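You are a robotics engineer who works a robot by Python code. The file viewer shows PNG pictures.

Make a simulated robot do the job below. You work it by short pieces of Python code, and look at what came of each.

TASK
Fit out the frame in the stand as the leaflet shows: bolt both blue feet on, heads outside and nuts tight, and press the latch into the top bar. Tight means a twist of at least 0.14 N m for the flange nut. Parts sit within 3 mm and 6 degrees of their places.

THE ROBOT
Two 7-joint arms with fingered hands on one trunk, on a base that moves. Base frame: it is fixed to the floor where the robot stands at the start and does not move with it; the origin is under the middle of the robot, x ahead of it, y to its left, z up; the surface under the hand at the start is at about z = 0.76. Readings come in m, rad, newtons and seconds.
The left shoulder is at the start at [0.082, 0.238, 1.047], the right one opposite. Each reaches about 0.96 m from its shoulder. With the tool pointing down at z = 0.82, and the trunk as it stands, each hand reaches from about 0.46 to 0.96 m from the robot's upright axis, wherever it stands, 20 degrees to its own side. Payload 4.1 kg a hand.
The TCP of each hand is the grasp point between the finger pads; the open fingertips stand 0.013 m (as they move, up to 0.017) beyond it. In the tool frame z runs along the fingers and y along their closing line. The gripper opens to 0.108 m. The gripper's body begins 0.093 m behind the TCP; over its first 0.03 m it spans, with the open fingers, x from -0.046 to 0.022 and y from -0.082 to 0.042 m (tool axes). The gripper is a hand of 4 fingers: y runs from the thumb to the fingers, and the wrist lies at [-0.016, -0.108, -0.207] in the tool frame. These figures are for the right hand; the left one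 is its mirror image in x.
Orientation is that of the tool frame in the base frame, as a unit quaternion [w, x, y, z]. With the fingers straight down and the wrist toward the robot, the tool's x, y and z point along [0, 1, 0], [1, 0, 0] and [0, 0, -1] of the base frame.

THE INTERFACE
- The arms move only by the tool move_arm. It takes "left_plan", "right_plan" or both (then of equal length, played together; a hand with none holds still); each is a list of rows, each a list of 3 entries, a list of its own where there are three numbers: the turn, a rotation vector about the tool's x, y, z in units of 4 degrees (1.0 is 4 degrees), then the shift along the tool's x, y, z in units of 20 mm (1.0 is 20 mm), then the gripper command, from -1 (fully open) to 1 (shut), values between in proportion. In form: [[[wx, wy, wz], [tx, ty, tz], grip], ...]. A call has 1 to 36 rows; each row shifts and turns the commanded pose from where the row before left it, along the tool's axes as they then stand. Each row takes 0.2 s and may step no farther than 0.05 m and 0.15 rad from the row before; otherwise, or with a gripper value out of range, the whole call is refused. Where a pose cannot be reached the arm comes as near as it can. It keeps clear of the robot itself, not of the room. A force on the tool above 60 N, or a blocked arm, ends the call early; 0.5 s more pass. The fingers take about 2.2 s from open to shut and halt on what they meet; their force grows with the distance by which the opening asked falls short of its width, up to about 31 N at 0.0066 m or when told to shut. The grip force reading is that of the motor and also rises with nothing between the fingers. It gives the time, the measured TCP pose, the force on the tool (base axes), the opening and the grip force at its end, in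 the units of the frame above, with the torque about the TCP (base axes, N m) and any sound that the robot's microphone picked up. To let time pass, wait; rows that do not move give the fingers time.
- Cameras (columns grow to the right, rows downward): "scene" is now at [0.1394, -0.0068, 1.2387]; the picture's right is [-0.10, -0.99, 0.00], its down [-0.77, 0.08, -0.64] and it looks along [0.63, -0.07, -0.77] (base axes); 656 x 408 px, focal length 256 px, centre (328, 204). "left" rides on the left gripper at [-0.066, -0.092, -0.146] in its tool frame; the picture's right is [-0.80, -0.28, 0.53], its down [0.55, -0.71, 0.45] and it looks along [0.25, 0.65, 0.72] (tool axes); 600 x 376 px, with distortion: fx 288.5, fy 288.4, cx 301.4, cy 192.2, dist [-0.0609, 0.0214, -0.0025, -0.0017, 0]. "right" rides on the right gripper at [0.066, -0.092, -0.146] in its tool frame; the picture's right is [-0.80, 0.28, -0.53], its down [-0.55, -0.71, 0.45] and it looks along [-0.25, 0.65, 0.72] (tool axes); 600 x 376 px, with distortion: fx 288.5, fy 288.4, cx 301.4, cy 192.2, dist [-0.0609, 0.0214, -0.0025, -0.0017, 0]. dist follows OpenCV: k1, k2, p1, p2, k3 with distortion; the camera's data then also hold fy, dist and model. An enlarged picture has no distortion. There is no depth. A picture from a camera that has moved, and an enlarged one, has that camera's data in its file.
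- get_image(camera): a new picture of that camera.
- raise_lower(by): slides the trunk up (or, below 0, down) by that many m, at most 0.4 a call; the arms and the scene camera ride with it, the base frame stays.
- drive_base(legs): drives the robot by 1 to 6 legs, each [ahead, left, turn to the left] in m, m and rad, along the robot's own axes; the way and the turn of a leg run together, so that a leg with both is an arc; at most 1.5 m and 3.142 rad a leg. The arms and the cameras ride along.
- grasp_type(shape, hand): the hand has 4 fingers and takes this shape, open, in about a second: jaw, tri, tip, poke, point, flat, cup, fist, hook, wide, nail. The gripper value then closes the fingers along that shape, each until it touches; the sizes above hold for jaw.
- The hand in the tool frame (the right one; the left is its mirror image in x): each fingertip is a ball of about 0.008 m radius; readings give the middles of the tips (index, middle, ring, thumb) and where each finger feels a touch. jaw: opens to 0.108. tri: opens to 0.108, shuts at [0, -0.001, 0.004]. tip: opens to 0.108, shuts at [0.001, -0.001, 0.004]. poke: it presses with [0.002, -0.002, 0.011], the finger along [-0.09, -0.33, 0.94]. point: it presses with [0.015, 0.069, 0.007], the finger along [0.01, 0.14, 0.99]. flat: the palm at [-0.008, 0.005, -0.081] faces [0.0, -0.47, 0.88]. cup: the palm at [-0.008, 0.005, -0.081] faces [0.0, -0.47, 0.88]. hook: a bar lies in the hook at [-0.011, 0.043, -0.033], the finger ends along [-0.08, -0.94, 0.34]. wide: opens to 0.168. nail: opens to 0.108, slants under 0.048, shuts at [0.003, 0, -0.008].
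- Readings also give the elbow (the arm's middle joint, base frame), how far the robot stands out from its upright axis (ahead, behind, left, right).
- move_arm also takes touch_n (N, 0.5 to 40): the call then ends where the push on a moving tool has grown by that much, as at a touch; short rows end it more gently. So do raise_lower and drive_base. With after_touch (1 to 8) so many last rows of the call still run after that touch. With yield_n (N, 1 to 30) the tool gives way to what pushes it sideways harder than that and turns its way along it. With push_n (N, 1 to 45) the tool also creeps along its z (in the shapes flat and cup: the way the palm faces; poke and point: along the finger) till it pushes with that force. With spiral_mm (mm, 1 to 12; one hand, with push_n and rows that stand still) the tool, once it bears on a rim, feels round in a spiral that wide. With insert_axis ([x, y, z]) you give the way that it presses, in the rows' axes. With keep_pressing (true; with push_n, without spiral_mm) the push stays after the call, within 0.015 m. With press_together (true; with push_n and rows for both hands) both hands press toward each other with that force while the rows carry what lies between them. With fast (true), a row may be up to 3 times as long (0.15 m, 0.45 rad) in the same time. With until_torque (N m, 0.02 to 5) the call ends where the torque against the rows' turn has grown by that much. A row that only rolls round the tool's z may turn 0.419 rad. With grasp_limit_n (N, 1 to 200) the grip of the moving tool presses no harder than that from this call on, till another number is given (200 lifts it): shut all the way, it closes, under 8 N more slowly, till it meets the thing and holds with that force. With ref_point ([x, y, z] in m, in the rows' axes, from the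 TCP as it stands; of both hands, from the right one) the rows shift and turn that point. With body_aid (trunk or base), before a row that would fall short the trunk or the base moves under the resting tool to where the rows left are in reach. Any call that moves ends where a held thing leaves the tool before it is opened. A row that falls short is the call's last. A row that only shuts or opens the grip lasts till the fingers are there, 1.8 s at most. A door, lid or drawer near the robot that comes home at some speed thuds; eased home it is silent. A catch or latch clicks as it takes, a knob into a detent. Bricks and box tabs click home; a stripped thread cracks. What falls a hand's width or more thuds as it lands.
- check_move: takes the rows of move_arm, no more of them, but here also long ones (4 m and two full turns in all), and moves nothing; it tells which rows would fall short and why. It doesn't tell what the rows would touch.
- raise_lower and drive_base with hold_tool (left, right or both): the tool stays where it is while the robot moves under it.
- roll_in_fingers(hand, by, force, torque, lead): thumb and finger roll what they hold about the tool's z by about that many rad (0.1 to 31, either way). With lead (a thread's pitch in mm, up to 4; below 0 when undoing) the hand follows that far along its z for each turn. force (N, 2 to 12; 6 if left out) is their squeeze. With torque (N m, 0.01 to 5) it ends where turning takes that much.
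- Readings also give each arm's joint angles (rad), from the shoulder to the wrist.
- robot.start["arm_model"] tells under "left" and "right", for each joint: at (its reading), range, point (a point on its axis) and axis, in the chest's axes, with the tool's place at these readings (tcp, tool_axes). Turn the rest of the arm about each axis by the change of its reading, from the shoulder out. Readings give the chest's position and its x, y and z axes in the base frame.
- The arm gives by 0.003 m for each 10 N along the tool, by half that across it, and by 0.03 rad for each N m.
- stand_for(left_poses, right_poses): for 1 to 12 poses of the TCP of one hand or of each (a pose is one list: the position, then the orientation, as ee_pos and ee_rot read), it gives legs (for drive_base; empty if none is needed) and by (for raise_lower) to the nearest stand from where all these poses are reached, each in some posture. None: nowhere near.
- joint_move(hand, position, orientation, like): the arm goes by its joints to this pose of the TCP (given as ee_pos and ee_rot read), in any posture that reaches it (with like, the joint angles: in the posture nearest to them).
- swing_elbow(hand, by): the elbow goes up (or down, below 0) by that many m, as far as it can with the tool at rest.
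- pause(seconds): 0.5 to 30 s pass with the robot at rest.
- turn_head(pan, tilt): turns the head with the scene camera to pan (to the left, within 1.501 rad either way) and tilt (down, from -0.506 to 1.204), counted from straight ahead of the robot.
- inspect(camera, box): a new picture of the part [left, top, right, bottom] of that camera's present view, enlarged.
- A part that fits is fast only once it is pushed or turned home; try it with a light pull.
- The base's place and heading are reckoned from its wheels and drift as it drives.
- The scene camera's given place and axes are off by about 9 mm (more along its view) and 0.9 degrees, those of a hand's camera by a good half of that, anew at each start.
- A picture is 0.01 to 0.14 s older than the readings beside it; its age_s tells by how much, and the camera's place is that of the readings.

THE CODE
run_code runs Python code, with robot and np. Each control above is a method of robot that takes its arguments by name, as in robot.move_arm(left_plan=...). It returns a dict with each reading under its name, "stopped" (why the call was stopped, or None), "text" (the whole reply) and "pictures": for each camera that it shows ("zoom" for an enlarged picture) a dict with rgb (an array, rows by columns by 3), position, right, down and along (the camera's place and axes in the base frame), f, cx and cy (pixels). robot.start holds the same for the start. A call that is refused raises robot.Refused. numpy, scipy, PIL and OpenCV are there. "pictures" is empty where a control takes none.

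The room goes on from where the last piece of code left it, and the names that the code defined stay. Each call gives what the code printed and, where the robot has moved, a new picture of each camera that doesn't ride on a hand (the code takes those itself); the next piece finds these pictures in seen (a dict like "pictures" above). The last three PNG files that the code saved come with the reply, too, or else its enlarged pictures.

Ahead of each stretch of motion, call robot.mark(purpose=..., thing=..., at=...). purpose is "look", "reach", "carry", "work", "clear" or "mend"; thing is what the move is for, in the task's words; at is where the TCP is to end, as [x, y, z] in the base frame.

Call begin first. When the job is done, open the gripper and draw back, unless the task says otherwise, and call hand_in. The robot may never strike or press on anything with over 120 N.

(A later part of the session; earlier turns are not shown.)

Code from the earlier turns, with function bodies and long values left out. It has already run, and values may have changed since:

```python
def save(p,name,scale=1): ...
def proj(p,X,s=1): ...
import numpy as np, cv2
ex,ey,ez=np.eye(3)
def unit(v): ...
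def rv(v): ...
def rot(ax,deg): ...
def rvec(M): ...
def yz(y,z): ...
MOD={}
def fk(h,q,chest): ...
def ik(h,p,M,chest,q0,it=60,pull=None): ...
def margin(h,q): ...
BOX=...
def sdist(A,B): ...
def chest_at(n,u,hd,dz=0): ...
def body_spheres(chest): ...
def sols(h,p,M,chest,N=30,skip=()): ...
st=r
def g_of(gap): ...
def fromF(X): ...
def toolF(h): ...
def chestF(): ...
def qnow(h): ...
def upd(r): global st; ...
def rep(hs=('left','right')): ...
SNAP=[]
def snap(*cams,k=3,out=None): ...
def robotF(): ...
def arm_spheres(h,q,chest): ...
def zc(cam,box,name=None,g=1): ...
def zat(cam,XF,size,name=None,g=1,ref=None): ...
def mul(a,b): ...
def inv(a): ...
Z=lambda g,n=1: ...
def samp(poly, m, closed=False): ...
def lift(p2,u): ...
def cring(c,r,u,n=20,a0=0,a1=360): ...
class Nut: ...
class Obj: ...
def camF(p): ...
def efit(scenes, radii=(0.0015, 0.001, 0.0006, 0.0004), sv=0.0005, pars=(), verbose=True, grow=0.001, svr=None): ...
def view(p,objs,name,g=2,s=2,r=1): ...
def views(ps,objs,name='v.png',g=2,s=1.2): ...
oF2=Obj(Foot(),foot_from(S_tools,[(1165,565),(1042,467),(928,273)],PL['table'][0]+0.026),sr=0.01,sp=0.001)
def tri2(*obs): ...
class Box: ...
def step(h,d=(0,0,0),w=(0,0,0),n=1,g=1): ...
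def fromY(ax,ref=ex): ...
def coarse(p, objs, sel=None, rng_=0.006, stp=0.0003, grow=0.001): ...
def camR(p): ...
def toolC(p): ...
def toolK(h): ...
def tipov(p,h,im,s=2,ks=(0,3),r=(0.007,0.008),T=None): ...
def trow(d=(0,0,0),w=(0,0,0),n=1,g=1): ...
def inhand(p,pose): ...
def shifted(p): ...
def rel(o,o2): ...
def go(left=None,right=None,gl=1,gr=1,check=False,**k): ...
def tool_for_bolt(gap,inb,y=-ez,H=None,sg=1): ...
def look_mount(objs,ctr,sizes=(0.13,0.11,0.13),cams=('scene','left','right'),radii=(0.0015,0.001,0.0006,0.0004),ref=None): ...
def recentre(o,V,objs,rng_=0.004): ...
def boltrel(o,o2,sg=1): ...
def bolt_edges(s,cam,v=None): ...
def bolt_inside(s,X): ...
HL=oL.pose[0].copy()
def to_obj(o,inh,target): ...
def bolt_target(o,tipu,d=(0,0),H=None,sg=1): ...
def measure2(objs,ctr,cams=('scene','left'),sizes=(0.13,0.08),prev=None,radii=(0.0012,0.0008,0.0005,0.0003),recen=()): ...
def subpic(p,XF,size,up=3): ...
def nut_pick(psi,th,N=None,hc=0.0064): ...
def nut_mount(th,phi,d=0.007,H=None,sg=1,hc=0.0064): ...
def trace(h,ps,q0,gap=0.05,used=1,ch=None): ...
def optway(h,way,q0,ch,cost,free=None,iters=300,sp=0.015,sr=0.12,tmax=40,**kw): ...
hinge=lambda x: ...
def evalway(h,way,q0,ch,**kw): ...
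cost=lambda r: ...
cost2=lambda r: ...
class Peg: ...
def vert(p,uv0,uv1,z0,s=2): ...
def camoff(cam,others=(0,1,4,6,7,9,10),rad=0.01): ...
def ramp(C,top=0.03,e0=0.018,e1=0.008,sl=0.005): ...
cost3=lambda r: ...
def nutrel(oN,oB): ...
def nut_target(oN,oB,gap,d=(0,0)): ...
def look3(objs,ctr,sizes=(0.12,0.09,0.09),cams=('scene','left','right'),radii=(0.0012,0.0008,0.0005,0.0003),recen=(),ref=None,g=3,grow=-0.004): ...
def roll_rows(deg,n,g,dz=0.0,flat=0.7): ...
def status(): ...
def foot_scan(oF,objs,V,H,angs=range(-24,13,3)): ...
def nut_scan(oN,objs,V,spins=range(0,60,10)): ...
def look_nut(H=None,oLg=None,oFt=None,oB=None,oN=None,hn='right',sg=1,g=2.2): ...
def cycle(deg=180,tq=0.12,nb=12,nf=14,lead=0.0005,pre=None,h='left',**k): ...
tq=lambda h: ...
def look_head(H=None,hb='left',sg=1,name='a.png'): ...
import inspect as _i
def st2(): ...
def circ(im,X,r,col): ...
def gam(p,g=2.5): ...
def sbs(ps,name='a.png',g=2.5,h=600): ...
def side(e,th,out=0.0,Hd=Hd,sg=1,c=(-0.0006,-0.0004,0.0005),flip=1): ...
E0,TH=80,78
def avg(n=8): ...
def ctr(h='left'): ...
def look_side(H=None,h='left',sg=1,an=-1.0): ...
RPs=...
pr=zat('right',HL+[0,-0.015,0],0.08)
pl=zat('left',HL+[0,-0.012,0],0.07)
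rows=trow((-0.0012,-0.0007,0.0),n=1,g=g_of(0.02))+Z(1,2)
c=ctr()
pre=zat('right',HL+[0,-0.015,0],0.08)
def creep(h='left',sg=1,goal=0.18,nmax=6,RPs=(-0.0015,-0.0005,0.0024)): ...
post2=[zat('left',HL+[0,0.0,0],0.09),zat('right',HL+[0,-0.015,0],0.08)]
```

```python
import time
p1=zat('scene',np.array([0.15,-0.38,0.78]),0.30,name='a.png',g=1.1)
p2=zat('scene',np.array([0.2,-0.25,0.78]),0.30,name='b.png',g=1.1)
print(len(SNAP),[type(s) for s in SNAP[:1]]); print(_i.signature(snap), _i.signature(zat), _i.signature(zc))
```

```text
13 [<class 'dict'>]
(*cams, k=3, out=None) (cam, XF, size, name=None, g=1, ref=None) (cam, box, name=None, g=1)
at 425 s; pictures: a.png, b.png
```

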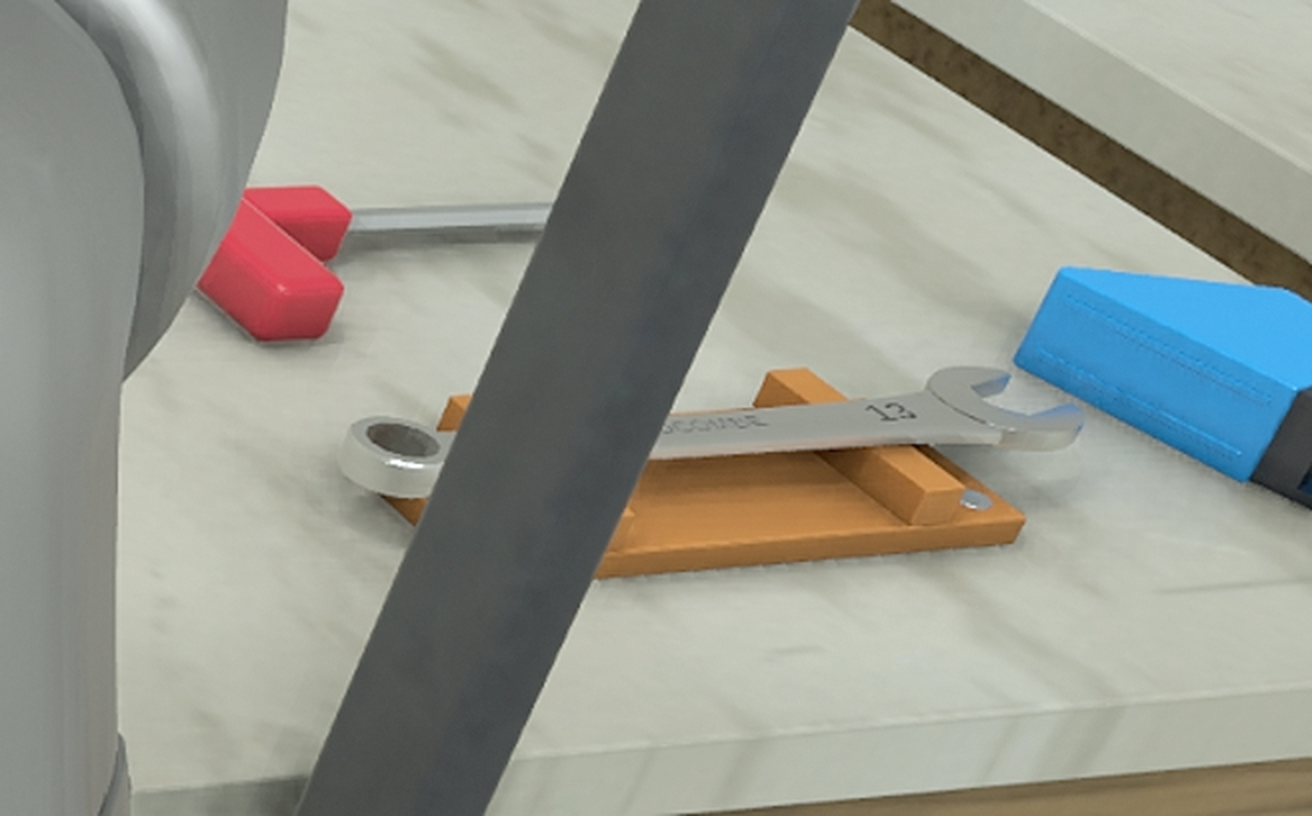

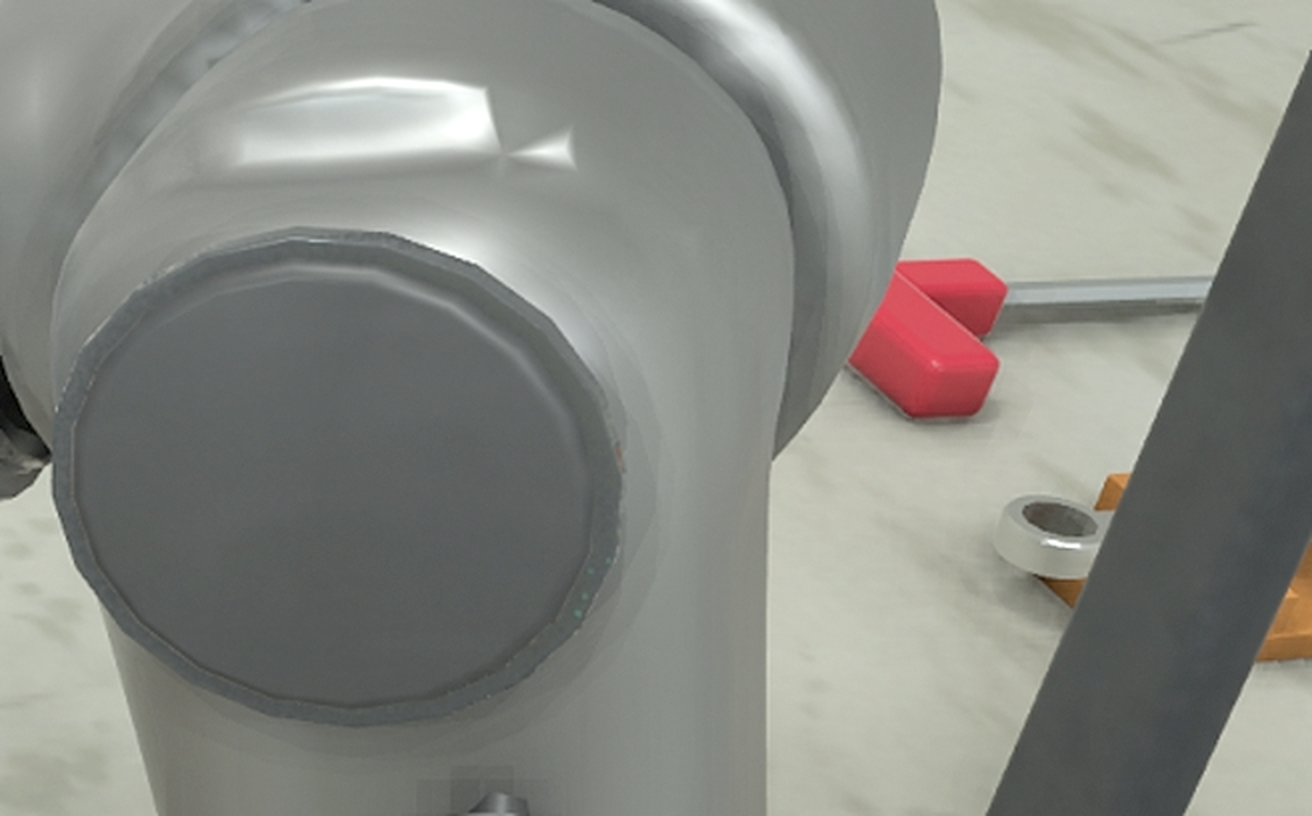

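```python
p=zc('scene',[325,98,440,178],name='a.png',g=1.0)
for i,s in enumerate(SNAP):
    print(i,list(s.keys())[:14], s.get('cam'), np.shape(s['rgb']), np.round(camF(s)['position'],2), np.round(camF(s)['along'],2))
import os; print(sorted(os.listdir('.')))
```

```text
0 ['position', 'right', 'down', 'along', 'rgb', 'f', 'cx', 'cy', 'cam', 'stand', 'st'] scene (1222, 1965, 3) [-0.25 -0.12  1.28] [ 0.57  0.6  -0.56]
1 ['position', 'right', 'down', 'along', 'rgb', 'f', 'cx', 'cy', 'cam', 'stand', 'st'] left (1125, 1794, 3) [-0.04  0.25  1.18] [ 0.54  0.43 -0.72]
2 ['position', 'right', 'down', 'along', 'rgb', 'f', 'cx', 'cy', 'cam', 'stand', 'st'] right (1125, 1794, 3) [ 0.19 -0.02  1.13] [ 0.7  -0.05 -0.72]
3 ['position', 'right', 'down', 'along', 'rgb', 'f', 'cx', 'cy', 'cam', 'stand', 'st'] right (1125, 1794, 3) [ 0.12 -0.38  1.12] [ 0.69 -0.12 -0.71]
4 ['position', 'right', 'down', 'along', 'rgb', 'f', 'cx', 'cy', 'cam', 'stand', 'st'] scene (1222, 1965, 3) [-0.26 -0.13  1.28] [ 0.57  0.61 -0.56]
5 ['position', 'right', 'down', 'along', 'f', 'cx', 'cy', 'age_s', 'rgb', 'cam', 'stand', 'st'] scene (408, 656, 3) [-0.24 -0.17  1.25] [ 0.64  0.11 -0.76]
6 ['position', 'right', 'down', 'along', 'rgb', 'f', 'cx', 'cy', 'cam', 'stand', 'st'] scene (1222, 1965, 3) [-0.45 -0.18  1.28] [ 0.56  0.61 -0.56]
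7 ['position', 'right', 'down', 'along', 'rgb', 'f', 'cx', 'cy', 'cam', 'stand', 'st'] left (1125, 1794, 3) [-0.24  0.2   1.18] [ 0.54  0.43 -0.72]
8 ['position', 'right', 'down', 'along', 'rgb', 'f', 'cx', 'cy', 'cam', 'stand', 'st'] right (1125, 1794, 3) [-0.07 -0.44  1.12] [ 0.69 -0.12 -0.71]
9 ['position', 'right', 'down', 'along', 'rgb', 'f', 'cx', 'cy', 'cam', 'stand', 'st'] left (1125, 1794, 3) [0.2  0.01 0.96] [ 0.04  0.69 -0.72]
10 ['position', 'right', 'down', 'along', 'rgb', 'f', 'cx', 'cy', 'cam', 'stand', 'st'] scene (1222, 1965, 3) [-0.52  0.34  1.28] [ 0.82 -0.1  -0.56]
11 ['position', 'right', 'down', 'along', 'rgb', 'f', 'cx', 'cy', 'cam', 'stand', 'st'] left (1125, 1794, 3) [-0.19  0.45  0.84] [ 0.35 -0.82  0.45]
12 ['position', 'right', 'down', 'along', 'rgb', 'f', 'cx', 'cy', 'cam', 'stand', 'st'] right (1125, 1794, 3) [-0.25  0.04  1.12] [ 0.62 -0.32 -0.71]
['.link', '.mark', '.new', '.shown', 'a.png', 'b.png', 'c.png', 'l.png', 'lib.py', 'lib2.py', 'lib3.py', 'lib4.py', 'now.json', 'pics', 'printed.txt', 'r.png', 's0.png', 's1.png', 'snap_left.png', 'snap_right.png', 'snap_scene.png', 'v.png']
at 425 s; pictures: a.png
```

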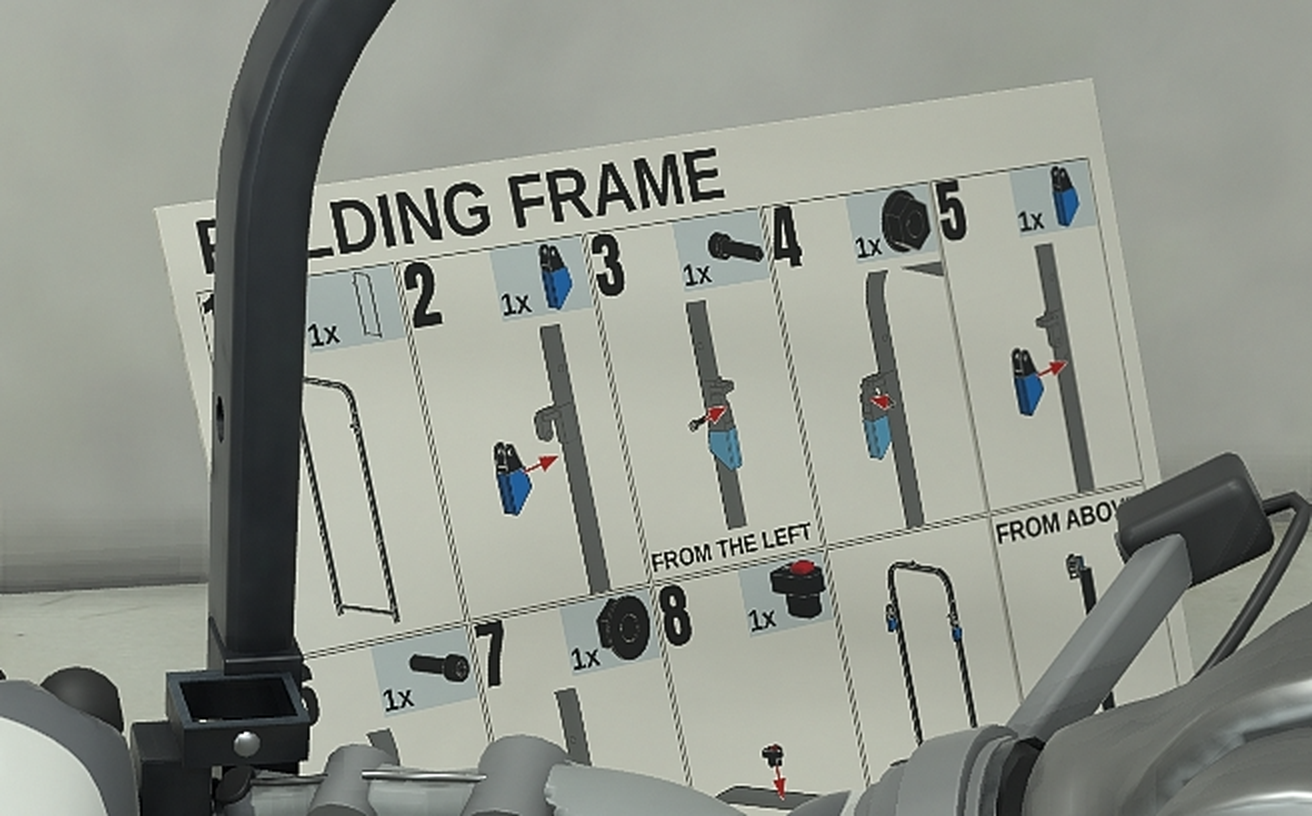

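```python
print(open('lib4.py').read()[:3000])
def flat(p,z,n0,n1,u0,u1,d=0.0002,dv=0):
    pc=camF(p); A,Bq=np.meshgrid(np.arange(u1,u0,-d),np.arange(n1,n0,-d)); X=np.c_[Bq.ravel(),A.ravel(),np.full(A.size,z)]+dv
    uv=proj(pc,X); uv[(X-pc['position'])@pc['along']<0.05]=-100
    return cv2.remap(p['rgb'],(uv[:,0]-0.5).reshape(A.shape).astype(np.float32),(uv[:,1]-0.5).reshape(A.shape).astype(np.float32),cv2.INTER_CUBIC)
ims=[flat(p,0.783,0.07,0.30,-0.52,-0.25,0.0005) for p in (SNAP[8],SNAP[12],p1,SNAP[3])]
save(np.vstack([np.hstack(ims[:2]),np.hstack(ims[2:])]),'a.png')
```

```text
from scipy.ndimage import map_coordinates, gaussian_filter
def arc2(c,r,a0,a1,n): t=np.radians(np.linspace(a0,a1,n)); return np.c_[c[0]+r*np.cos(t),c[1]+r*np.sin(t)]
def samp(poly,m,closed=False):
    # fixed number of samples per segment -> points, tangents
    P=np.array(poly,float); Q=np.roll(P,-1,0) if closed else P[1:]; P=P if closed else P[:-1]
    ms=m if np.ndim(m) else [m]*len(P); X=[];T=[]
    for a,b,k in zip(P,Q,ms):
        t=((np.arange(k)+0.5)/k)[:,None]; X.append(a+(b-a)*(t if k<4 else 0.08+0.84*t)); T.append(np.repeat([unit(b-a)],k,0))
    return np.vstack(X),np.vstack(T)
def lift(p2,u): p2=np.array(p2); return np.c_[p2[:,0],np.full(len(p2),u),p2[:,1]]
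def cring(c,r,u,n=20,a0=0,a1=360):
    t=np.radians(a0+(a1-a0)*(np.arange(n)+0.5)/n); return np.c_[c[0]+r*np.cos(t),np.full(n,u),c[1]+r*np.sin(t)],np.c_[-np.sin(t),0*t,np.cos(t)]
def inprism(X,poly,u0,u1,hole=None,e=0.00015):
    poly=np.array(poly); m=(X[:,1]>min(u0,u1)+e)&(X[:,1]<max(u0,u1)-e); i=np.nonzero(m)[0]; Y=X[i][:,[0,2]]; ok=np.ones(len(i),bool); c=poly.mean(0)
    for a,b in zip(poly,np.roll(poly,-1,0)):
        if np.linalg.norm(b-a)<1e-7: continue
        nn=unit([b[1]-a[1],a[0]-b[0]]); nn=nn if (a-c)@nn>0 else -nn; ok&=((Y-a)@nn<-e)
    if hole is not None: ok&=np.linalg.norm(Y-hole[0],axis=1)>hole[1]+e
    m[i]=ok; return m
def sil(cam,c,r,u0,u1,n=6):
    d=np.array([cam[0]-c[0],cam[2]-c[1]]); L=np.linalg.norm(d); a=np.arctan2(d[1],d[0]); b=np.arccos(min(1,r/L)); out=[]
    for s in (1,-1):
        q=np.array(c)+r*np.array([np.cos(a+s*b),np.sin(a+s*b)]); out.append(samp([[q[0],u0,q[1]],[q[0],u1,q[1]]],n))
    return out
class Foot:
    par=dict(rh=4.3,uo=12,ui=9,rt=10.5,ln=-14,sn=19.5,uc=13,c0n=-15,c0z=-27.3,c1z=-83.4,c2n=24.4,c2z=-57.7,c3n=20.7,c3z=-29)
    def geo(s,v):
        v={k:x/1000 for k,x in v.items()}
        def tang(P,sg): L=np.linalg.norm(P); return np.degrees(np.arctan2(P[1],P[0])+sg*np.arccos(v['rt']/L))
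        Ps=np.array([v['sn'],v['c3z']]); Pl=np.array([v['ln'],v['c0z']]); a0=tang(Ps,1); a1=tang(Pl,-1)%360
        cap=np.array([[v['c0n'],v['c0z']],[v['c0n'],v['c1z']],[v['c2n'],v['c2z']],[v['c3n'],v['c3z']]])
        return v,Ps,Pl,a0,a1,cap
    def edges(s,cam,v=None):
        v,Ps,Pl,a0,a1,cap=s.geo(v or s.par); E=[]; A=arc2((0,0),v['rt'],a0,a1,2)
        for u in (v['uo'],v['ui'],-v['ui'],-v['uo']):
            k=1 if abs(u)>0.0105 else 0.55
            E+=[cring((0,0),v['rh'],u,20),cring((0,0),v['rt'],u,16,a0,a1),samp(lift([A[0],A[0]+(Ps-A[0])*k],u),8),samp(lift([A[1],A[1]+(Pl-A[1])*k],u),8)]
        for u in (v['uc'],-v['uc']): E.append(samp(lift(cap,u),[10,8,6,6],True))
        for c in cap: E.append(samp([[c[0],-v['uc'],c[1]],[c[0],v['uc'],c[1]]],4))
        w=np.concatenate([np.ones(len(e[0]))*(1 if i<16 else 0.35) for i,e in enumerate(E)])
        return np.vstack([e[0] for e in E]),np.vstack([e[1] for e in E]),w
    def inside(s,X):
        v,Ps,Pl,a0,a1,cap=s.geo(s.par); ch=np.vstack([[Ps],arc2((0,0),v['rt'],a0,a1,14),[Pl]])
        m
at 425 s; pictures: a.png
```

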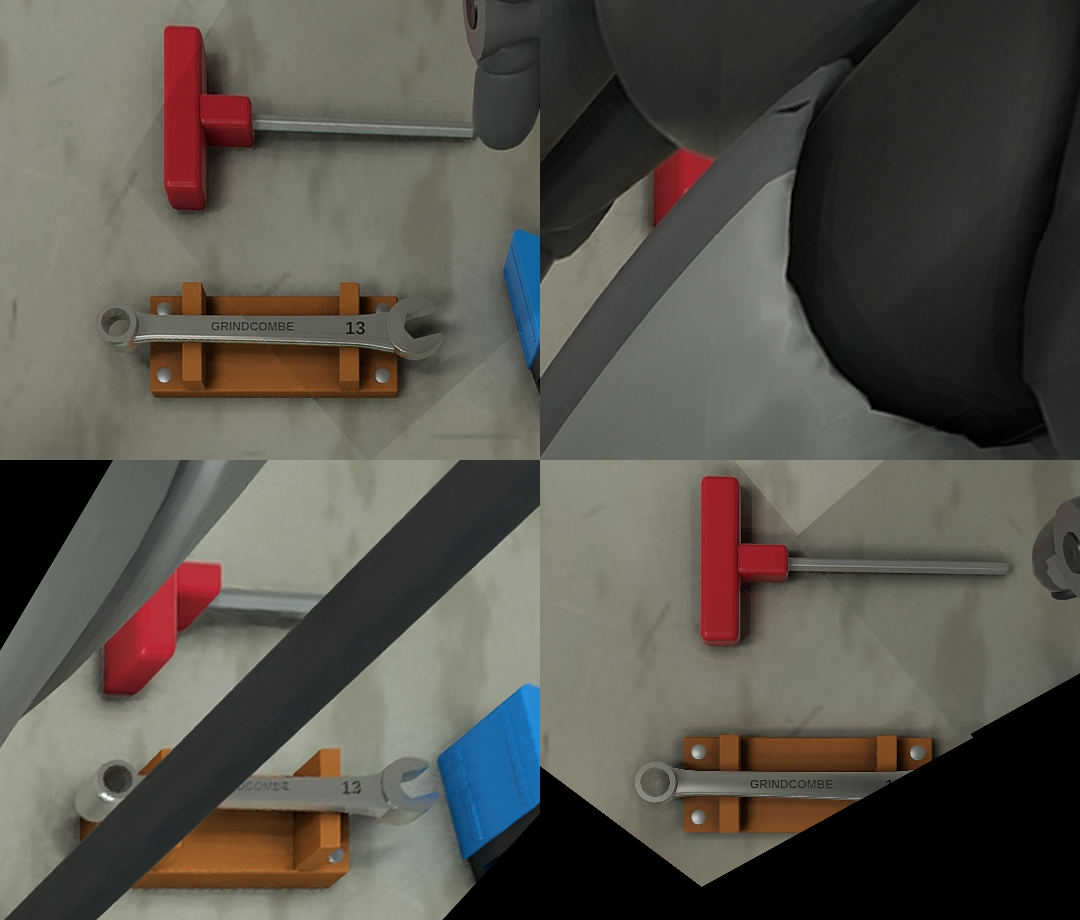

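```python
ims=[flat(p,0.781,0.115,0.165,-0.485,-0.285,0.000125) for p in (SNAP[8],SNAP[3],p1)]
save(np.vstack(ims),'a.png')
```

```text
at 425 s; pictures: a.png
```

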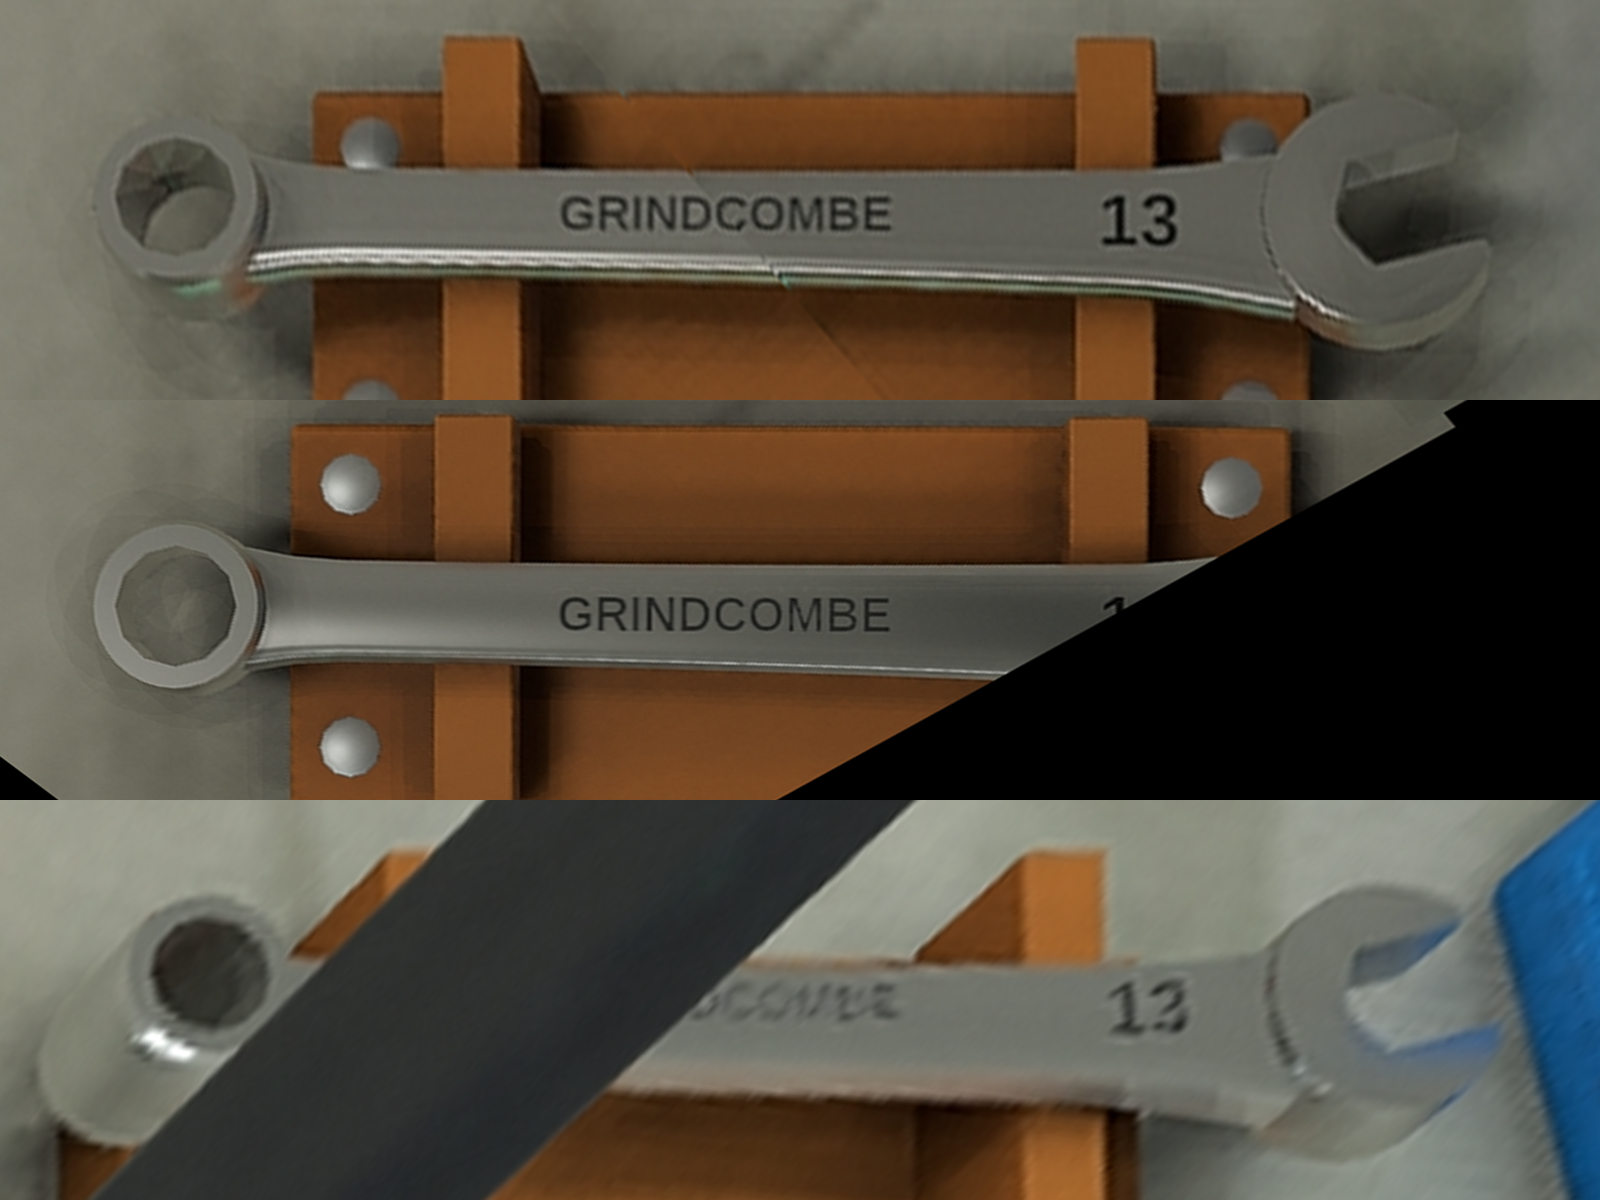

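```python
class Span:  # origin: nut centre in the jaw, mid-plane; x toward the jaw; y = face normal (up as it lies)
    par=dict(th=3.0,hw=6.7,rh=14.3,ch=-1.9,tip=10.2,L=152.5,rr=10.2,tr=4.3,w0=6.2,w1=7.7,tb=2.0,ja=15.0)
    def geo(s,v):
        ja=np.radians(v['ja']); v={k:x/1000 for k,x in v.items()}; d=np.array([np.cos(ja),-np.sin(ja)]); e=np.array([np.sin(ja),np.cos(ja)])
        J=np.array([v['tip']*d+v['hw']*e,-0.0038*d+v['hw']*e,-0.0076*d,-0.0038*d-v['hw']*e,v['tip']*d-v['hw']*e]); return v,d,e,J
    def edges(s,cam,v=None):
        v,d,e,J=s.geo(v or s.par); E=[]; c=v['ch']*d; a=np.degrees(np.arctan2(d[1],d[0]))
        for sg in (1,-1):
            y=sg*v['th']; E+=[samp(lift(J,y),[7,3,3,7]),cring(c,v['rh'],y,10,a+42,a+135),cring(c,v['rh'],y,10,a-150,a-42),cring((-v['L'],0),v['rr'],sg*v['tr'],16,50,310),cring((-v['L'],0),0.0073,sg*v['tr'],14)]
        for sg in (1,-1): E.append(samp([[-0.03,0,sg*v['w1']],[-0.13,0,sg*v['w0']]],24))
        X=np.vstack([q[0] for q in E]); w=np.ones(len(X)); w[-48:]=0.25; return X,np.vstack([q[1] for q in E]),w
    def inside(s,X):
        v,d,e,J=s.geo(s.par); Y=X[:,[0,2]]; k=0.00025
        m=(np.linalg.norm(Y-v['ch']*d,axis=1)<v['rh']-k)&(abs(X[:,1])<v['th']-0.0001)&~((abs(Y@e)<v['hw']+k)&(Y@d>-0.0079+abs(Y@e)*0.567))&(Y@d<v['tip'])
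        r=np.linalg.norm(Y-[-v['L'],0],axis=1); m|=(r<v['rr']-k)&(r>0.0076)&(abs(X[:,1])<v['tr']-0.0001)
        return m|((X[:,0]<-0.012)&(X[:,0]>-v['L']+0.009)&(abs(X[:,2])<v['w0']-0.001)&(abs(X[:,1])<v['tb']-0.0005))
xs=unit([-0.01,-1,0]); oS=Obj(Span(),([0.1388,-0.4594,0.778],np.c_[xs,ez,np.cross(xs,ez)]),col=(0,255,0))
VS=[subpic(SNAP[8],np.array([0.139,-0.385,0.778]),0.22),subpic(SNAP[3],np.array([0.139,-0.385,0.778]),0.22,2),p1]
for p in VS: p['sv']=0.0008; p.pop('dv',None); p.pop('dv0',None)
efit([(VS,[oS])],radii=(0.002,0.0012,0.0008,0.0005),pars=[(Span,['th','hw','rh','ch','tip','L','rr','tr','w0','w1'])])
views(VS,[oS],'a.png',g=1.3,s=1.0); print(oS.pose)
```

```text
Span pos [ 0.1391 -0.4586  0.7793] d [0.28 0.81 1.27] rot [-0.03  2.11  0.59] +- [0.07 0.32 0.06] n [145, 81, 117]
views [[-0.3, -0.19, -0.16], [-0.04, 0.17, -0.01], [0.36, 0.08, 0.25]] {'th': 2.53, 'hw': 6.84, 'rh': 14.77, 'ch': -1.4, 'tip': 10.2, 'L': 150.96, 'rr': 10.17, 'tr': 4.48, 'w0': 5.28, 'w1': 7.97}
(array([ 0.1391, -0.4586,  0.7793]), array([[ 0.0003,  0.0368, -0.9993],
       [-1.    ,  0.0008, -0.0003],
       [ 0.0008,  0.9993,  0.0368]]))
at 425 s; pictures: a.png
```

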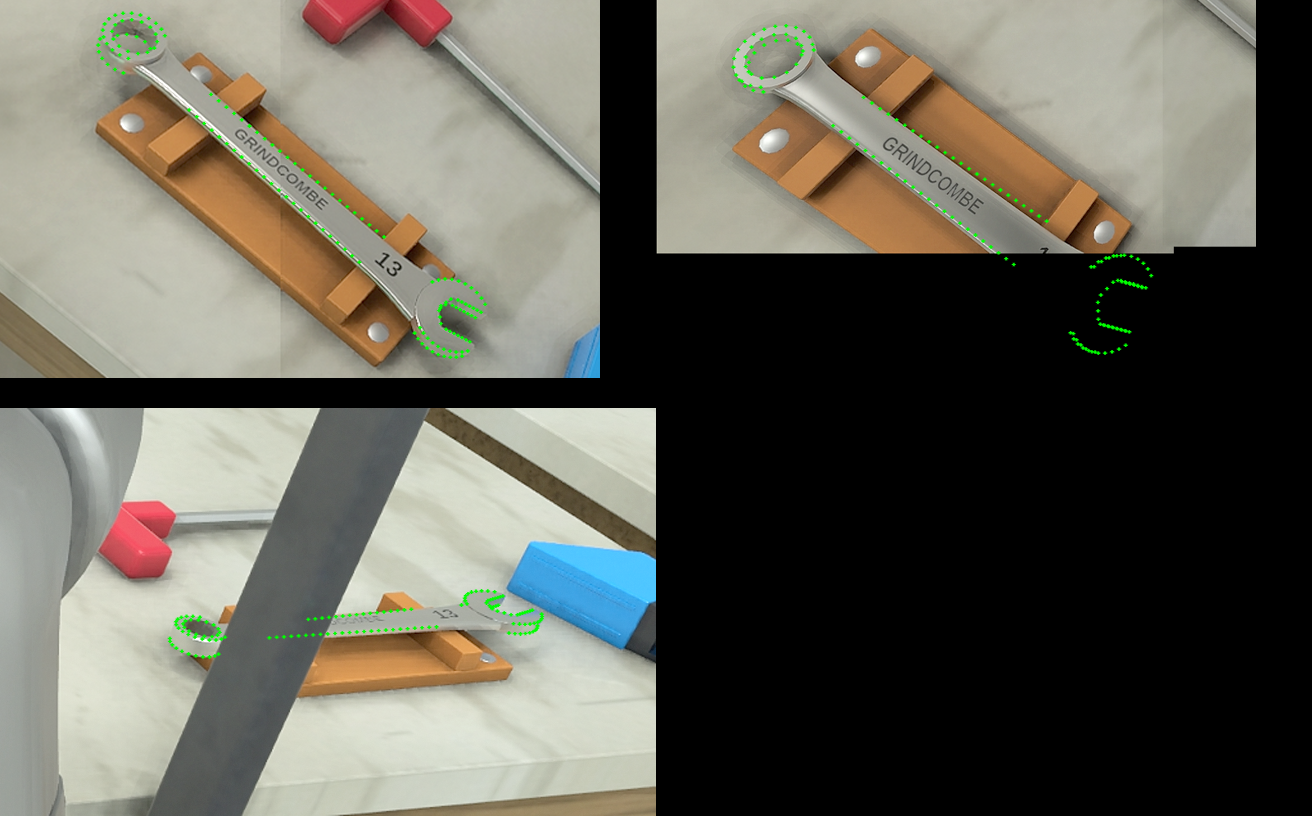

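```python
Span.par.update(th=2.8,w0=5.8)
SP0=(np.array([0.1389,-0.459,0.7785]),np.c_[unit([-0.004,-1,0]),ez,np.cross(unit([-0.004,-1,0]),ez)]); oS.pose=SP0
LEV=0.066
def span_grip(SP,tilt=0,lev=LEV,dz=0.0):
    # tool: z = -y_local (tilted toward the jaw by tilt), y = -z_local
    x,y,z=SP[1].T; t=np.radians(tilt); M=yz(-z,-y*np.cos(t)+x*np.sin(t)); return (SP[0]-x*lev-M@np.array([0,-0.0005,0.0025+dz]),M)
def span_at(H,el,sg=1,short=0.003,ax=0.0178):
    # handle elevation el (deg); spanner on the inner side of lug H
    x=np.cos(np.radians(el))*ex-np.sin(np.radians(el))*ez; y=-sg*ey; z=np.cross(x,y); d=x*np.cos(np.radians(15))-z*np.sin(np.radians(15))
    return (H+[0,-sg*ax,-0.0015]-d*short,np.c_[x,y,z])
def head_press(H,th,roll,sg=1,out=0.0):
    M=yz(-ez,-sg*ey); M=rot(-sg*ey,0)@M; M=rot(ez,sg*th)@(rot(-sg*ey,roll)@M); return (H+[0,sg*(0.0195+out),-0.001]-M@np.array([0,0,0.0105]),M)
print(head_press(HL,20,0)[1].round(2)); print(span_grip(SP0)[0],span_grip(SP0)[1].round(2)); print(span_grip(span_at(HL,0))[0],span_grip(span_at(HL,0))[1].round(2))
print(oF2.pose); print({k:v for k,v in BOX.items()})
def best(h,T,chs,N=10,skip=()):
    o=sols(h,*T,chs,N=N); 
    return None if not o else o[0]
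for stn in [(-0.60,0.05,0),(-0.60,-0.05,0),(-0.56,-0.1,0),(-0.56,-0.05,-10),(-0.6,-0.15,5),(-0.56,0.05,-12)]:
    chs=chest_at(*stn); print(stn)
    for nm,h,T in [('pick','right',span_grip(SP0)),('nut-25','right',span_grip(span_at(HL,-25))),('nut20','right',span_grip(span_at(HL,20))),('head0','left',head_press(HL,0,90)),('head20','left',head_press(HL,20,0)),('foot','right',(np.array([0.143,-0.543,0.775]),yz(-ey,-ez)))]:
        b=best(h,T,chs); print('  ',nm,None if b is None else (b[0].round(2),round(b[1],2),b[2],round(b[3],2)))
```

```text
[[-0.94  0.    0.34]
 [-0.34  0.   -0.94]
 [ 0.   -1.    0.  ]]
[ 0.1397 -0.393   0.781 ] [[ 0.  1. -0.]
 [ 1. -0. -0.]
 [-0.  0. -1.]]
[-0.0691  0.2323  0.9945] [[-1. -0.  0.]
 [ 0. -0.  1.]
 [ 0.  1.  0.]]
(array([ 0.1061, -0.5387,  0.7722]), array([[ 0.2123,  0.0021, -0.9772],
       [-0.9772,  0.0009, -0.2123],
       [ 0.0004,  1.    ,  0.0022]]))
{'legL': ([0.012, 0.223, 0], [0.048, 0.241, 1.21]), 'legR': ([0.012, -0.241, 0], [0.048, -0.223, 1.21]), 'bar': ([0.012, -0.237, 1.193], [0.048, 0.237, 1.218]), 'brL': ([-0.011, 0.223, 0.986], [0.04, 0.262, 1.032]), 'brR': ([-0.011, -0.262, 0.986], [0.04, -0.223, 1.032]), 'clL': ([-0.03, 0.19, 0.0], [0.07, 0.265, 0.745]), 'clR': ([-0.03, -0.265, 0.0], [0.07, -0.19, 0.745]), 'table': ([0.05, -1.6, 0], [0.68, 0.57, 0.7585]), 'wall': ([0.66, -3, 0], [2, 3, 3]), 'footL': ([-0.021, 0.239, 0.91], [0.024, 0.275, 1.008]), 'tray': ([0.11, 0.28, 0.75], [0.185, 0.53, 0.767]), 'bolt2': ([0.138, 0.378, 0.76], [0.158, 0.43, 0.809]), 'nut2': ([0.14, 0.345, 0.76], [0.158, 0.37, 0.784]), 'latch': ([0.135, 0.44, 0.76], [0.165, 0.5, 0.8])}
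(-0.6, 0.05, 0)
   pick (array([ 1.1 ,  1.28, -1.29,  1.6 ,  1.1 , -0.79,  0.8 ]), np.float64(0.91), (0.054, 'brR'), np.float64(0.36))
   nut-25 (array([ 1.01,  0.44, -1.22,  1.54,  0.4 ,  0.88,  0.33]), np.float64(0.84), (0.079, 'table'), np.float64(0.29))
   nut20 (array([ 0.7 ,  0.28, -0.84,  1.93,  0.66,  0.13,  0.59]), np.float64(0.58), (0.13, 'brL'), np.float64(0.23))
   head0 (array([ 1.54,  1.55, -1.83,  1.79, -2.25, -0.62, -0.79]), np.float64(0.61), (0.137, 'footL'), np.float64(0.35))
   head20 (array([ 0.69,  1.34, -0.49,  1.74, -1.01,  1.08, -0.85]), np.float64(0.77), (0.133, 'footL'), np.float64(0.36))
   foot (array([ 1.41,  0.97, -1.69,  0.56, -1.81,  1.32, -1.6 ]), np.float64(0.53), (0.138, 'table'), np.float64(0.35))
(-0.6, -0.05, 0)
   pick (array([ 1.2 ,  1.19, -1.4 ,  1.72,  0.95, -0.88,  1.08]), np.float64(0.79), (0.073, 'brR'), np.float64(0.36))
   nut-25 (array([ 1.73,  0.21, -2.1 ,  1.46,  1.48,  1.45, -0.21]), np.float64(0.46), (0.058, 'brR'), np.float64(0.24))
   nut20 (array([ 1.15,  0.3 , -1.11,  1.43, -2.09, -0.54, -2.59]), np.float64(0.41), (0.058, 'legR'), np.float64(0.27))
   head0 (array([ 0.31,  0.81,  0.2 ,  1.55, -1.07,  1.05, -2.65]), np.float64(0.35), (0.137, 'footL'), np.float64(0.29))
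   head20 (array([ 0.56,  1.44, -0.43,  1.57, -0.83,  1.2 , -1.12]), np.float64(0.81), (0.133, 'footL'), np.float64(0.36))
   foot (array([ 1.54,  0.92, -1.89,  0.8 , -1.7 ,  1.38, -1.34]), np.float64(0.63), (0.138, 'table'), np.float64(0.34))
(-0.56, -0.1, 0)
   pick (array([ 1.24,  1.18, -1.27,  1.56, -2.  ,  0.94, -2.32]), np.float64(0.68), (0.097, 'brR'), np.float64(0.36))
   nut-25 (array([ 0.95,  0.  , -1.05,  1.26,  0.03,  0.77,  0.48]), np.float64(0.4), (0.059, 'clR'), np.float64(0.2))
   nut20 (array([ 0.84,  0.02, -0.74,  1.73,  2.48, -0.03, -1.29]), np.float64(0.39), (0.093, 'clR'), np.float64(0.19))
   head0 (array([ 0.09,  1.06,  0.35,  1.88,  2.25, -0.91,  0.7 ]), np.float64(0.61), (0.137, 'footL'), np.float64(0.32))
   head20 (array([ 0.4 ,  1.68, -0.49,  1.62, -0.54,  1.13, -1.38]), np.float64(0.87), (0.133, 'footL'), np.float64(0.35))
   foot (array([ 1.  , -0.01,  0.68,  1.11, -1.06, -1.69,  1.08]), np.float64(0.32), (0.044, 'legR'), np.float64(0.2))
(-0.56, -0.05, -10)
   pick (array([ 1.27,  1.01, -1.42,  1.73,  0.93, -0.92,  1.08]), np.float64(0.79), (0.073, 'brR'), np.float64(0.35))
   nut-25 (array([ 1.05, -0.03, -1.19,  1.23,  0.18,  0.86,  0.45]), np.float64(0.37), (0.074, 'table'), np.float64(0.2))
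   nut20 (array([ 1.14,  0.09, -1.09,  1.41, -2.25, -0.46, -2.5 ]), np.float64(0.49), (0.066, 'legR'), np.float64(0.23))
   head0 (array([-0.66,  1.59,  0.21,  1.98,  0.52,  0.64,  2.42]), np.float64(0.5), (0.137, 'footL'), np.float64(0.34))
   head20 (array([-0.38,  1.53,  0.41,  1.74, -0.76,  1.16, -1.16]), np.float64(0.77), (0.133, 'footL'), np.float64(0.34))
   foot (array([ 1.52,  0.8 , -1.79,  1.26,  1.28, -1.49,  2.22]), np.float64(0.52), (0.092, 'brR'), np.float64(0.33))
(-0.6, -0.15, 5)
   pick (array([ 1.62,  1.17, -2.02,  1.85,  0.84, -0.72,  1.58]), np.float64(0.55), (0.103, 'brR'), np.float64(0.34))
   nut-25 (array([ 0.98, -0.07, -0.52,  1.14,  2.57, -0.87, -2.12]), np.float64(0.3), (0.077, 'table'), np.float64(0.19))
   nut20 (array([ 1.13,  0.16, -1.1 ,  1.64,  1.7 ,  0.48, -0.28]), np.float64(0.56), (0.09, 'legR'), np.float64(0.25))
   head0 (array([ 0.4 ,  0.98,  0.2 ,  1.58,  2.2 , -1.1 ,  0.64]), np.float64(0.66), (0.137, 'footL'), np.float64(0.32))
   head20 (array([ 1.34,  1.58, -1.6 ,  1.38, -0.3 ,  1.18, -1.64]), np.float64(0.82), (0.133, 'footL'), np.float64(0.36))
   foot (array([ 1.09, -0.02,  0.88,  1.02, -1.24, -1.61,  1.13]), np.float64(0.38), (0.045, 'legR'), np.float64(0.21))
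(-0.56, 0.05, -12)
   pick (array([ 1.45,  1.07, -1.72,  1.59,  1.14, -0.63,  0.93]), np.float64(0.85), (0.062, 'brR'), np.float64(0.35))
   nut-25 (array([ 1.36,  0.29, -1.63,  1.56,  0.87,  1.06,  0.02]), np.float64(0.69), (0.066, 'brR'), np.float64(0.28))
   nut20 (array([ 0.77,  0.12, -0.99,  1.87,  0.63,  0.16,  0.62]), np.float64(0.52), (0.13, 'brL'), np.float64(0.2))
   head0 (array([-0.01,  0.73,  0.49,  1.94, -1.26,  0.97, -2.4 ]), np.float64(0.57), (0.137, 'footL'), np.float64(0.25))
   head20 (array([-0.08,  1.38,  0.32,  1.94, -1.05,  1.16, -0.77]), np.float64(0.58), (0.133, 'footL'), np.float64(0.35))
   foot (array([ 1.51,  0.77, -1.88,  1.  ,  1.35, -1.33,  1.99]), np.float64(0.68), (0.093, 'brR'), np.float64(0.33))
at 425 s; pictures: none, as the robot has not moved
```

```python
rep()
```

```text
t 424.6 stopped: None [('left_touch', [[-0.0022, 0.0058, -0.0028], None, None, [-0.0025, -0.0067, -0.0028]]), ('right_touch', [[-0.0009, 0.0038, 0.0066], None, None, [-0.0017, -0.0119, 0.0071]])]
left F [0.0044 0.2763 0.995 ] y [ 0.395 -0.     0.919] z [ 0.9   -0.199 -0.387] gap 0.0037 gf 26.6 force(F) [14.1  1.8 -0.6] tq [-0.03 -0.02  0.04] q [ 1.73  0.55 -1.98  2.01 -0.25 -1.76  2.33] elbow [-0.19  0.63  1.14]
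right F [-0.006   0.2314  0.9907] y [ 0.24   0.025 -0.971] z [0.502 0.852 0.146] gap 0.0138 gf 4.7 force(F) [-10.6 -33.4   0.7] tq [ 0.17 -0.06  0.03] q [ 0.63  0.26  0.04  2.22  0.93 -1.7   2.83] elbow [-0.33  0.04  0.77]
at 425 s; pictures: none, as the robot has not moved
```

```python
ST2=(-0.58,0.0,-4.0); dzc=st['chest position'][2]-1.0423; ch2=chest_at(*ST2,dzc); ch0=chestF()
TL=toolF('left'); TR=toolF('right')
def holdsim(h,T,q,s0,s1,n=12):
    m=9;b=9
    for t in np.linspace(0,1,n):
        c=chest_at(*(np.array(s0)*(1-t)+np.array(s1)*t),dzc); q,e=ik(h,*T,c,q,it=20); m=min(m,margin(h,q)); b=min(b,sdist(arm_spheres(h,q,c)[4:],body_spheres(c)))
    return q,m,b,e,fk(h,q,c)[2][3]
for th,ro in ((10,150),(10,120),(10,90),(25,150),(25,120)):
    Tp=head_press(HL,th,ro,out=0.045); w=[TL,(TL[0]+[-0.004,0.022,0],TL[1]),Tp]
    r=evalway('left',w,qnow('left'),ch0,gap=0.02,skip=('footL','brL'),k=1); q,m,b,e,el=holdsim('left',Tp,r['q'],robotF(),ST2)
    print(th,ro,'ang %.0f'%np.degrees(np.linalg.norm(rvec(Tp[1]@TL[1].T))),r['q'].round(2),round(r['m'],2),'->',q.round(2),round(m,2),round(b,2),round(e,4),el.round(2))
def shiftT(T,s_from,s_to):
    a=chest_at(*s_from); b=chest_at(*s_to); return mul(b,mul(inv(a),T))
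Pk=span_grip(SP0); Pre=(np.array([-0.11,-0.40,0.93]),rot(ey,-12)@Pk[1]); Pre0=shiftT(Pre,ST2,robotF()); print(Pre0[0])
w=[TR,(TR[0]+[-0.006,-0.022,0],TR[1]),(np.array([-0.08,0.12,0.97]),rv(0.35*rvec(Pre0[1]@TR[1].T))@TR[1]),Pre0]
print('angle',np.degrees(np.linalg.norm(rvec(Pre0[1]@TR[1].T))))
r=evalway('right',w,qnow('right'),ch0,gap=0.02,skip=('footL','brL'),k=1); print({k:np.round(v,3) for k,v in r.items()})
r2=evalway('right',[Pre,(Pk[0]+[-0.03,0,0.07],Pk[1]),Pk],r['q'],ch2,gap=0.03,used=2,skip=('table',),k=1); print({k:np.round(v,3) for k,v in r2.items()},fk('right',r2['q'],ch2)[2][3])
```

```text
10 150 ang 70 [ 0.52  0.05 -0.1   1.51 -1.05  0.67  2.19] 0.03 -> [ 0.23  0.54  0.35  1.55 -0.68  1.1   2.36] 0.45 0.14 0.0 [-0.36  0.43  0.74]
10 120 ang 79 [ 0.59  0.5  -0.57  1.72 -1.02  0.01  2.94] 0.06 -> [ 0.04  0.8   0.19  1.74 -0.62  0.7   2.81] 0.06 0.26 0.0 [-0.43  0.51  0.79]
10 90 ang 95 [ 0.83  0.81 -0.97  1.98 -0.24 -0.47  2.94] 0.06 -> [-0.14  1.31 -0.04  1.94 -0.12  0.36  2.94] 0.02 0.32 0.0 [-0.47  0.6   0.95]
25 150 ang 57 [ 0.57  0.69 -0.7   1.73 -1.4  -0.36  2.93] 0.08 -> [ 0.15  0.44  0.43  1.74 -0.85  0.88  2.37] 0.05 0.12 0.0 [-0.39  0.4   0.72]
25 120 ang 70 [ 0.7   0.64 -0.87  1.87 -0.93 -0.56  2.9 ] 0.1 -> [-0.06  0.75  0.23  1.92 -0.81  0.4   2.89] 0.02 0.25 0.0 [-0.47  0.5   0.77]
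[-0.1678 -0.0211  0.93  ]
angle 141.21390043856118
{'q': array([ 0.419,  0.715,  0.254,  2.493,  0.829, -1.987,  0.518]), 'm': np.float64(0.02), 'ca': np.float64(0.166), 'ch': np.float64(0.022), 'C': array([0.022, 0.043, 0.062, 0.079, 0.095, 0.1  , 0.106, 0.115, 0.128, 0.143, 0.159, 0.177, 0.189, 0.193, 0.198, 0.199, 0.2  , 0.202, 0.206]), 'b': np.float64(0.218), 'er': np.float64(0.025), 'tr': np.float64(2.361), 'T': np.float64(18.827), 'co': np.int64(9), 'L': np.float64(0.308)}
{'q': array([ 0.68 ,  0.59 , -0.217,  1.602,  0.555, -1.487,  0.334]), 'm': np.float64(0.064), 'ca': np.float64(0.03), 'ch': np.float64(0.035), 'C': array([0.117, 0.111, 0.075, 0.046, 0.035, 0.035, 0.035, 0.053]), 'b': np.float64(0.284), 'er': np.float64(0.0), 'tr': np.float64(0.944), 'T': np.float64(7.743), 'co': np.int64(9), 'L': np.float64(0.31)} [-0.2694 -0.4375  0.8294]
at 425 s; pictures: none, as the robot has not moved
```

```python
print(MOD['left']['rng'].round(2).tolist())
TW=(TL[0]+[-0.015,0.055,0],TL[1]); r=evalway('left',[TL,TW],qnow('left'),ch0,gap=0.02,skip=('footL','brL'),k=1); qW,m,b,e,el=holdsim('left',TW,r['q'],robotF(),ST2); print(r['q'].round(2),qW.round(2),m,b,e,el.round(2))
for th in (10,25):
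  for ro in (180,165,150,135,120):
    Tp=head_press(HL,th,ro,out=0.012); r=evalway('left',[TW,Tp],qW,ch2,gap=0.0,skip=('footL','brL'),k=1)
    print(th,ro,'ang %.0f'%np.degrees(np.linalg.norm(rvec(Tp[1]@TL[1].T))),r['q'].round(2),'m %.2f b %.2f er %.3f tr %.2f'%(r['m'],r['b'],r['er'],r['tr']),fk('left',r['q'],ch2)[2][3].round(2))
```

```text
[[-1.15, 2.97], [-0.4, 2.57], [-2.57, 2.57], [0.03, 2.51], [-2.86, 2.86], [-2.01, 2.01], [-3.0, 3.0]]
[ 1.71  0.69 -2.03  2.13 -0.33 -1.76  2.35] [ 1.75  1.84 -2.46  2.28 -1.14 -1.13  2.73] 0.10839947028656516 0.2523747756038174 3.0495251367801403e-05 [-0.41  0.59  1.17]
10 180 ang 72 [ 1.59  1.2  -2.55  1.75 -1.84 -1.99  2.98] m 0.02 b 0.32 er 0.201 tr 6.87 [-0.2   0.49  1.14]
10 165 ang 70 [ 0.29  0.49  0.31  1.52 -0.63  1.19  2.09] m 0.02 b 0.21 er 0.124 tr 4.34 [-0.34  0.4   0.74]
10 150 ang 70 [ 0.22  0.53  0.29  1.62 -0.68  1.01  2.34] m 0.03 b 0.22 er 0.020 tr 4.01 [-0.37  0.42  0.74]
10 135 ang 73 [ 0.17  0.55  0.31  1.7  -0.82  0.9   2.68] m 0.04 b 0.22 er 0.020 tr 3.86 [-0.38  0.43  0.74]
10 120 ang 79 [ 0.08  0.71  0.2   1.79 -0.79  0.69  2.92] m 0.06 b 0.25 er 0.018 tr 3.72 [-0.42  0.48  0.77]
25 180 ang 58 [ 1.62  1.32 -2.55  1.87 -1.72 -1.85  2.98] m 0.02 b 0.33 er 0.180 tr 5.83 [-0.23  0.52  1.15]
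25 165 ang 56 [ 0.19  0.41  0.37  1.71 -0.76  0.96  2.05] m 0.02 b 0.16 er 0.149 tr 4.97 [-0.38  0.39  0.72]
25 150 ang 57 [ 0.12  0.44  0.34  1.8  -0.82  0.77  2.32] m 0.02 b 0.19 er 0.017 tr 3.72 [-0.4   0.4   0.72]
25 135 ang 62 [ 0.06  0.51  0.3   1.88 -0.94  0.6   2.67] m 0.03 b 0.20 er 0.015 tr 3.69 [-0.43  0.42  0.72]
25 120 ang 70 [-0.04  0.72  0.19  1.97 -0.94  0.35  2.98] m 0.02 b 0.25 er 0.014 tr 3.50 [-0.46  0.49  0.77]
at 425 s; pictures: none, as the robot has not moved
```

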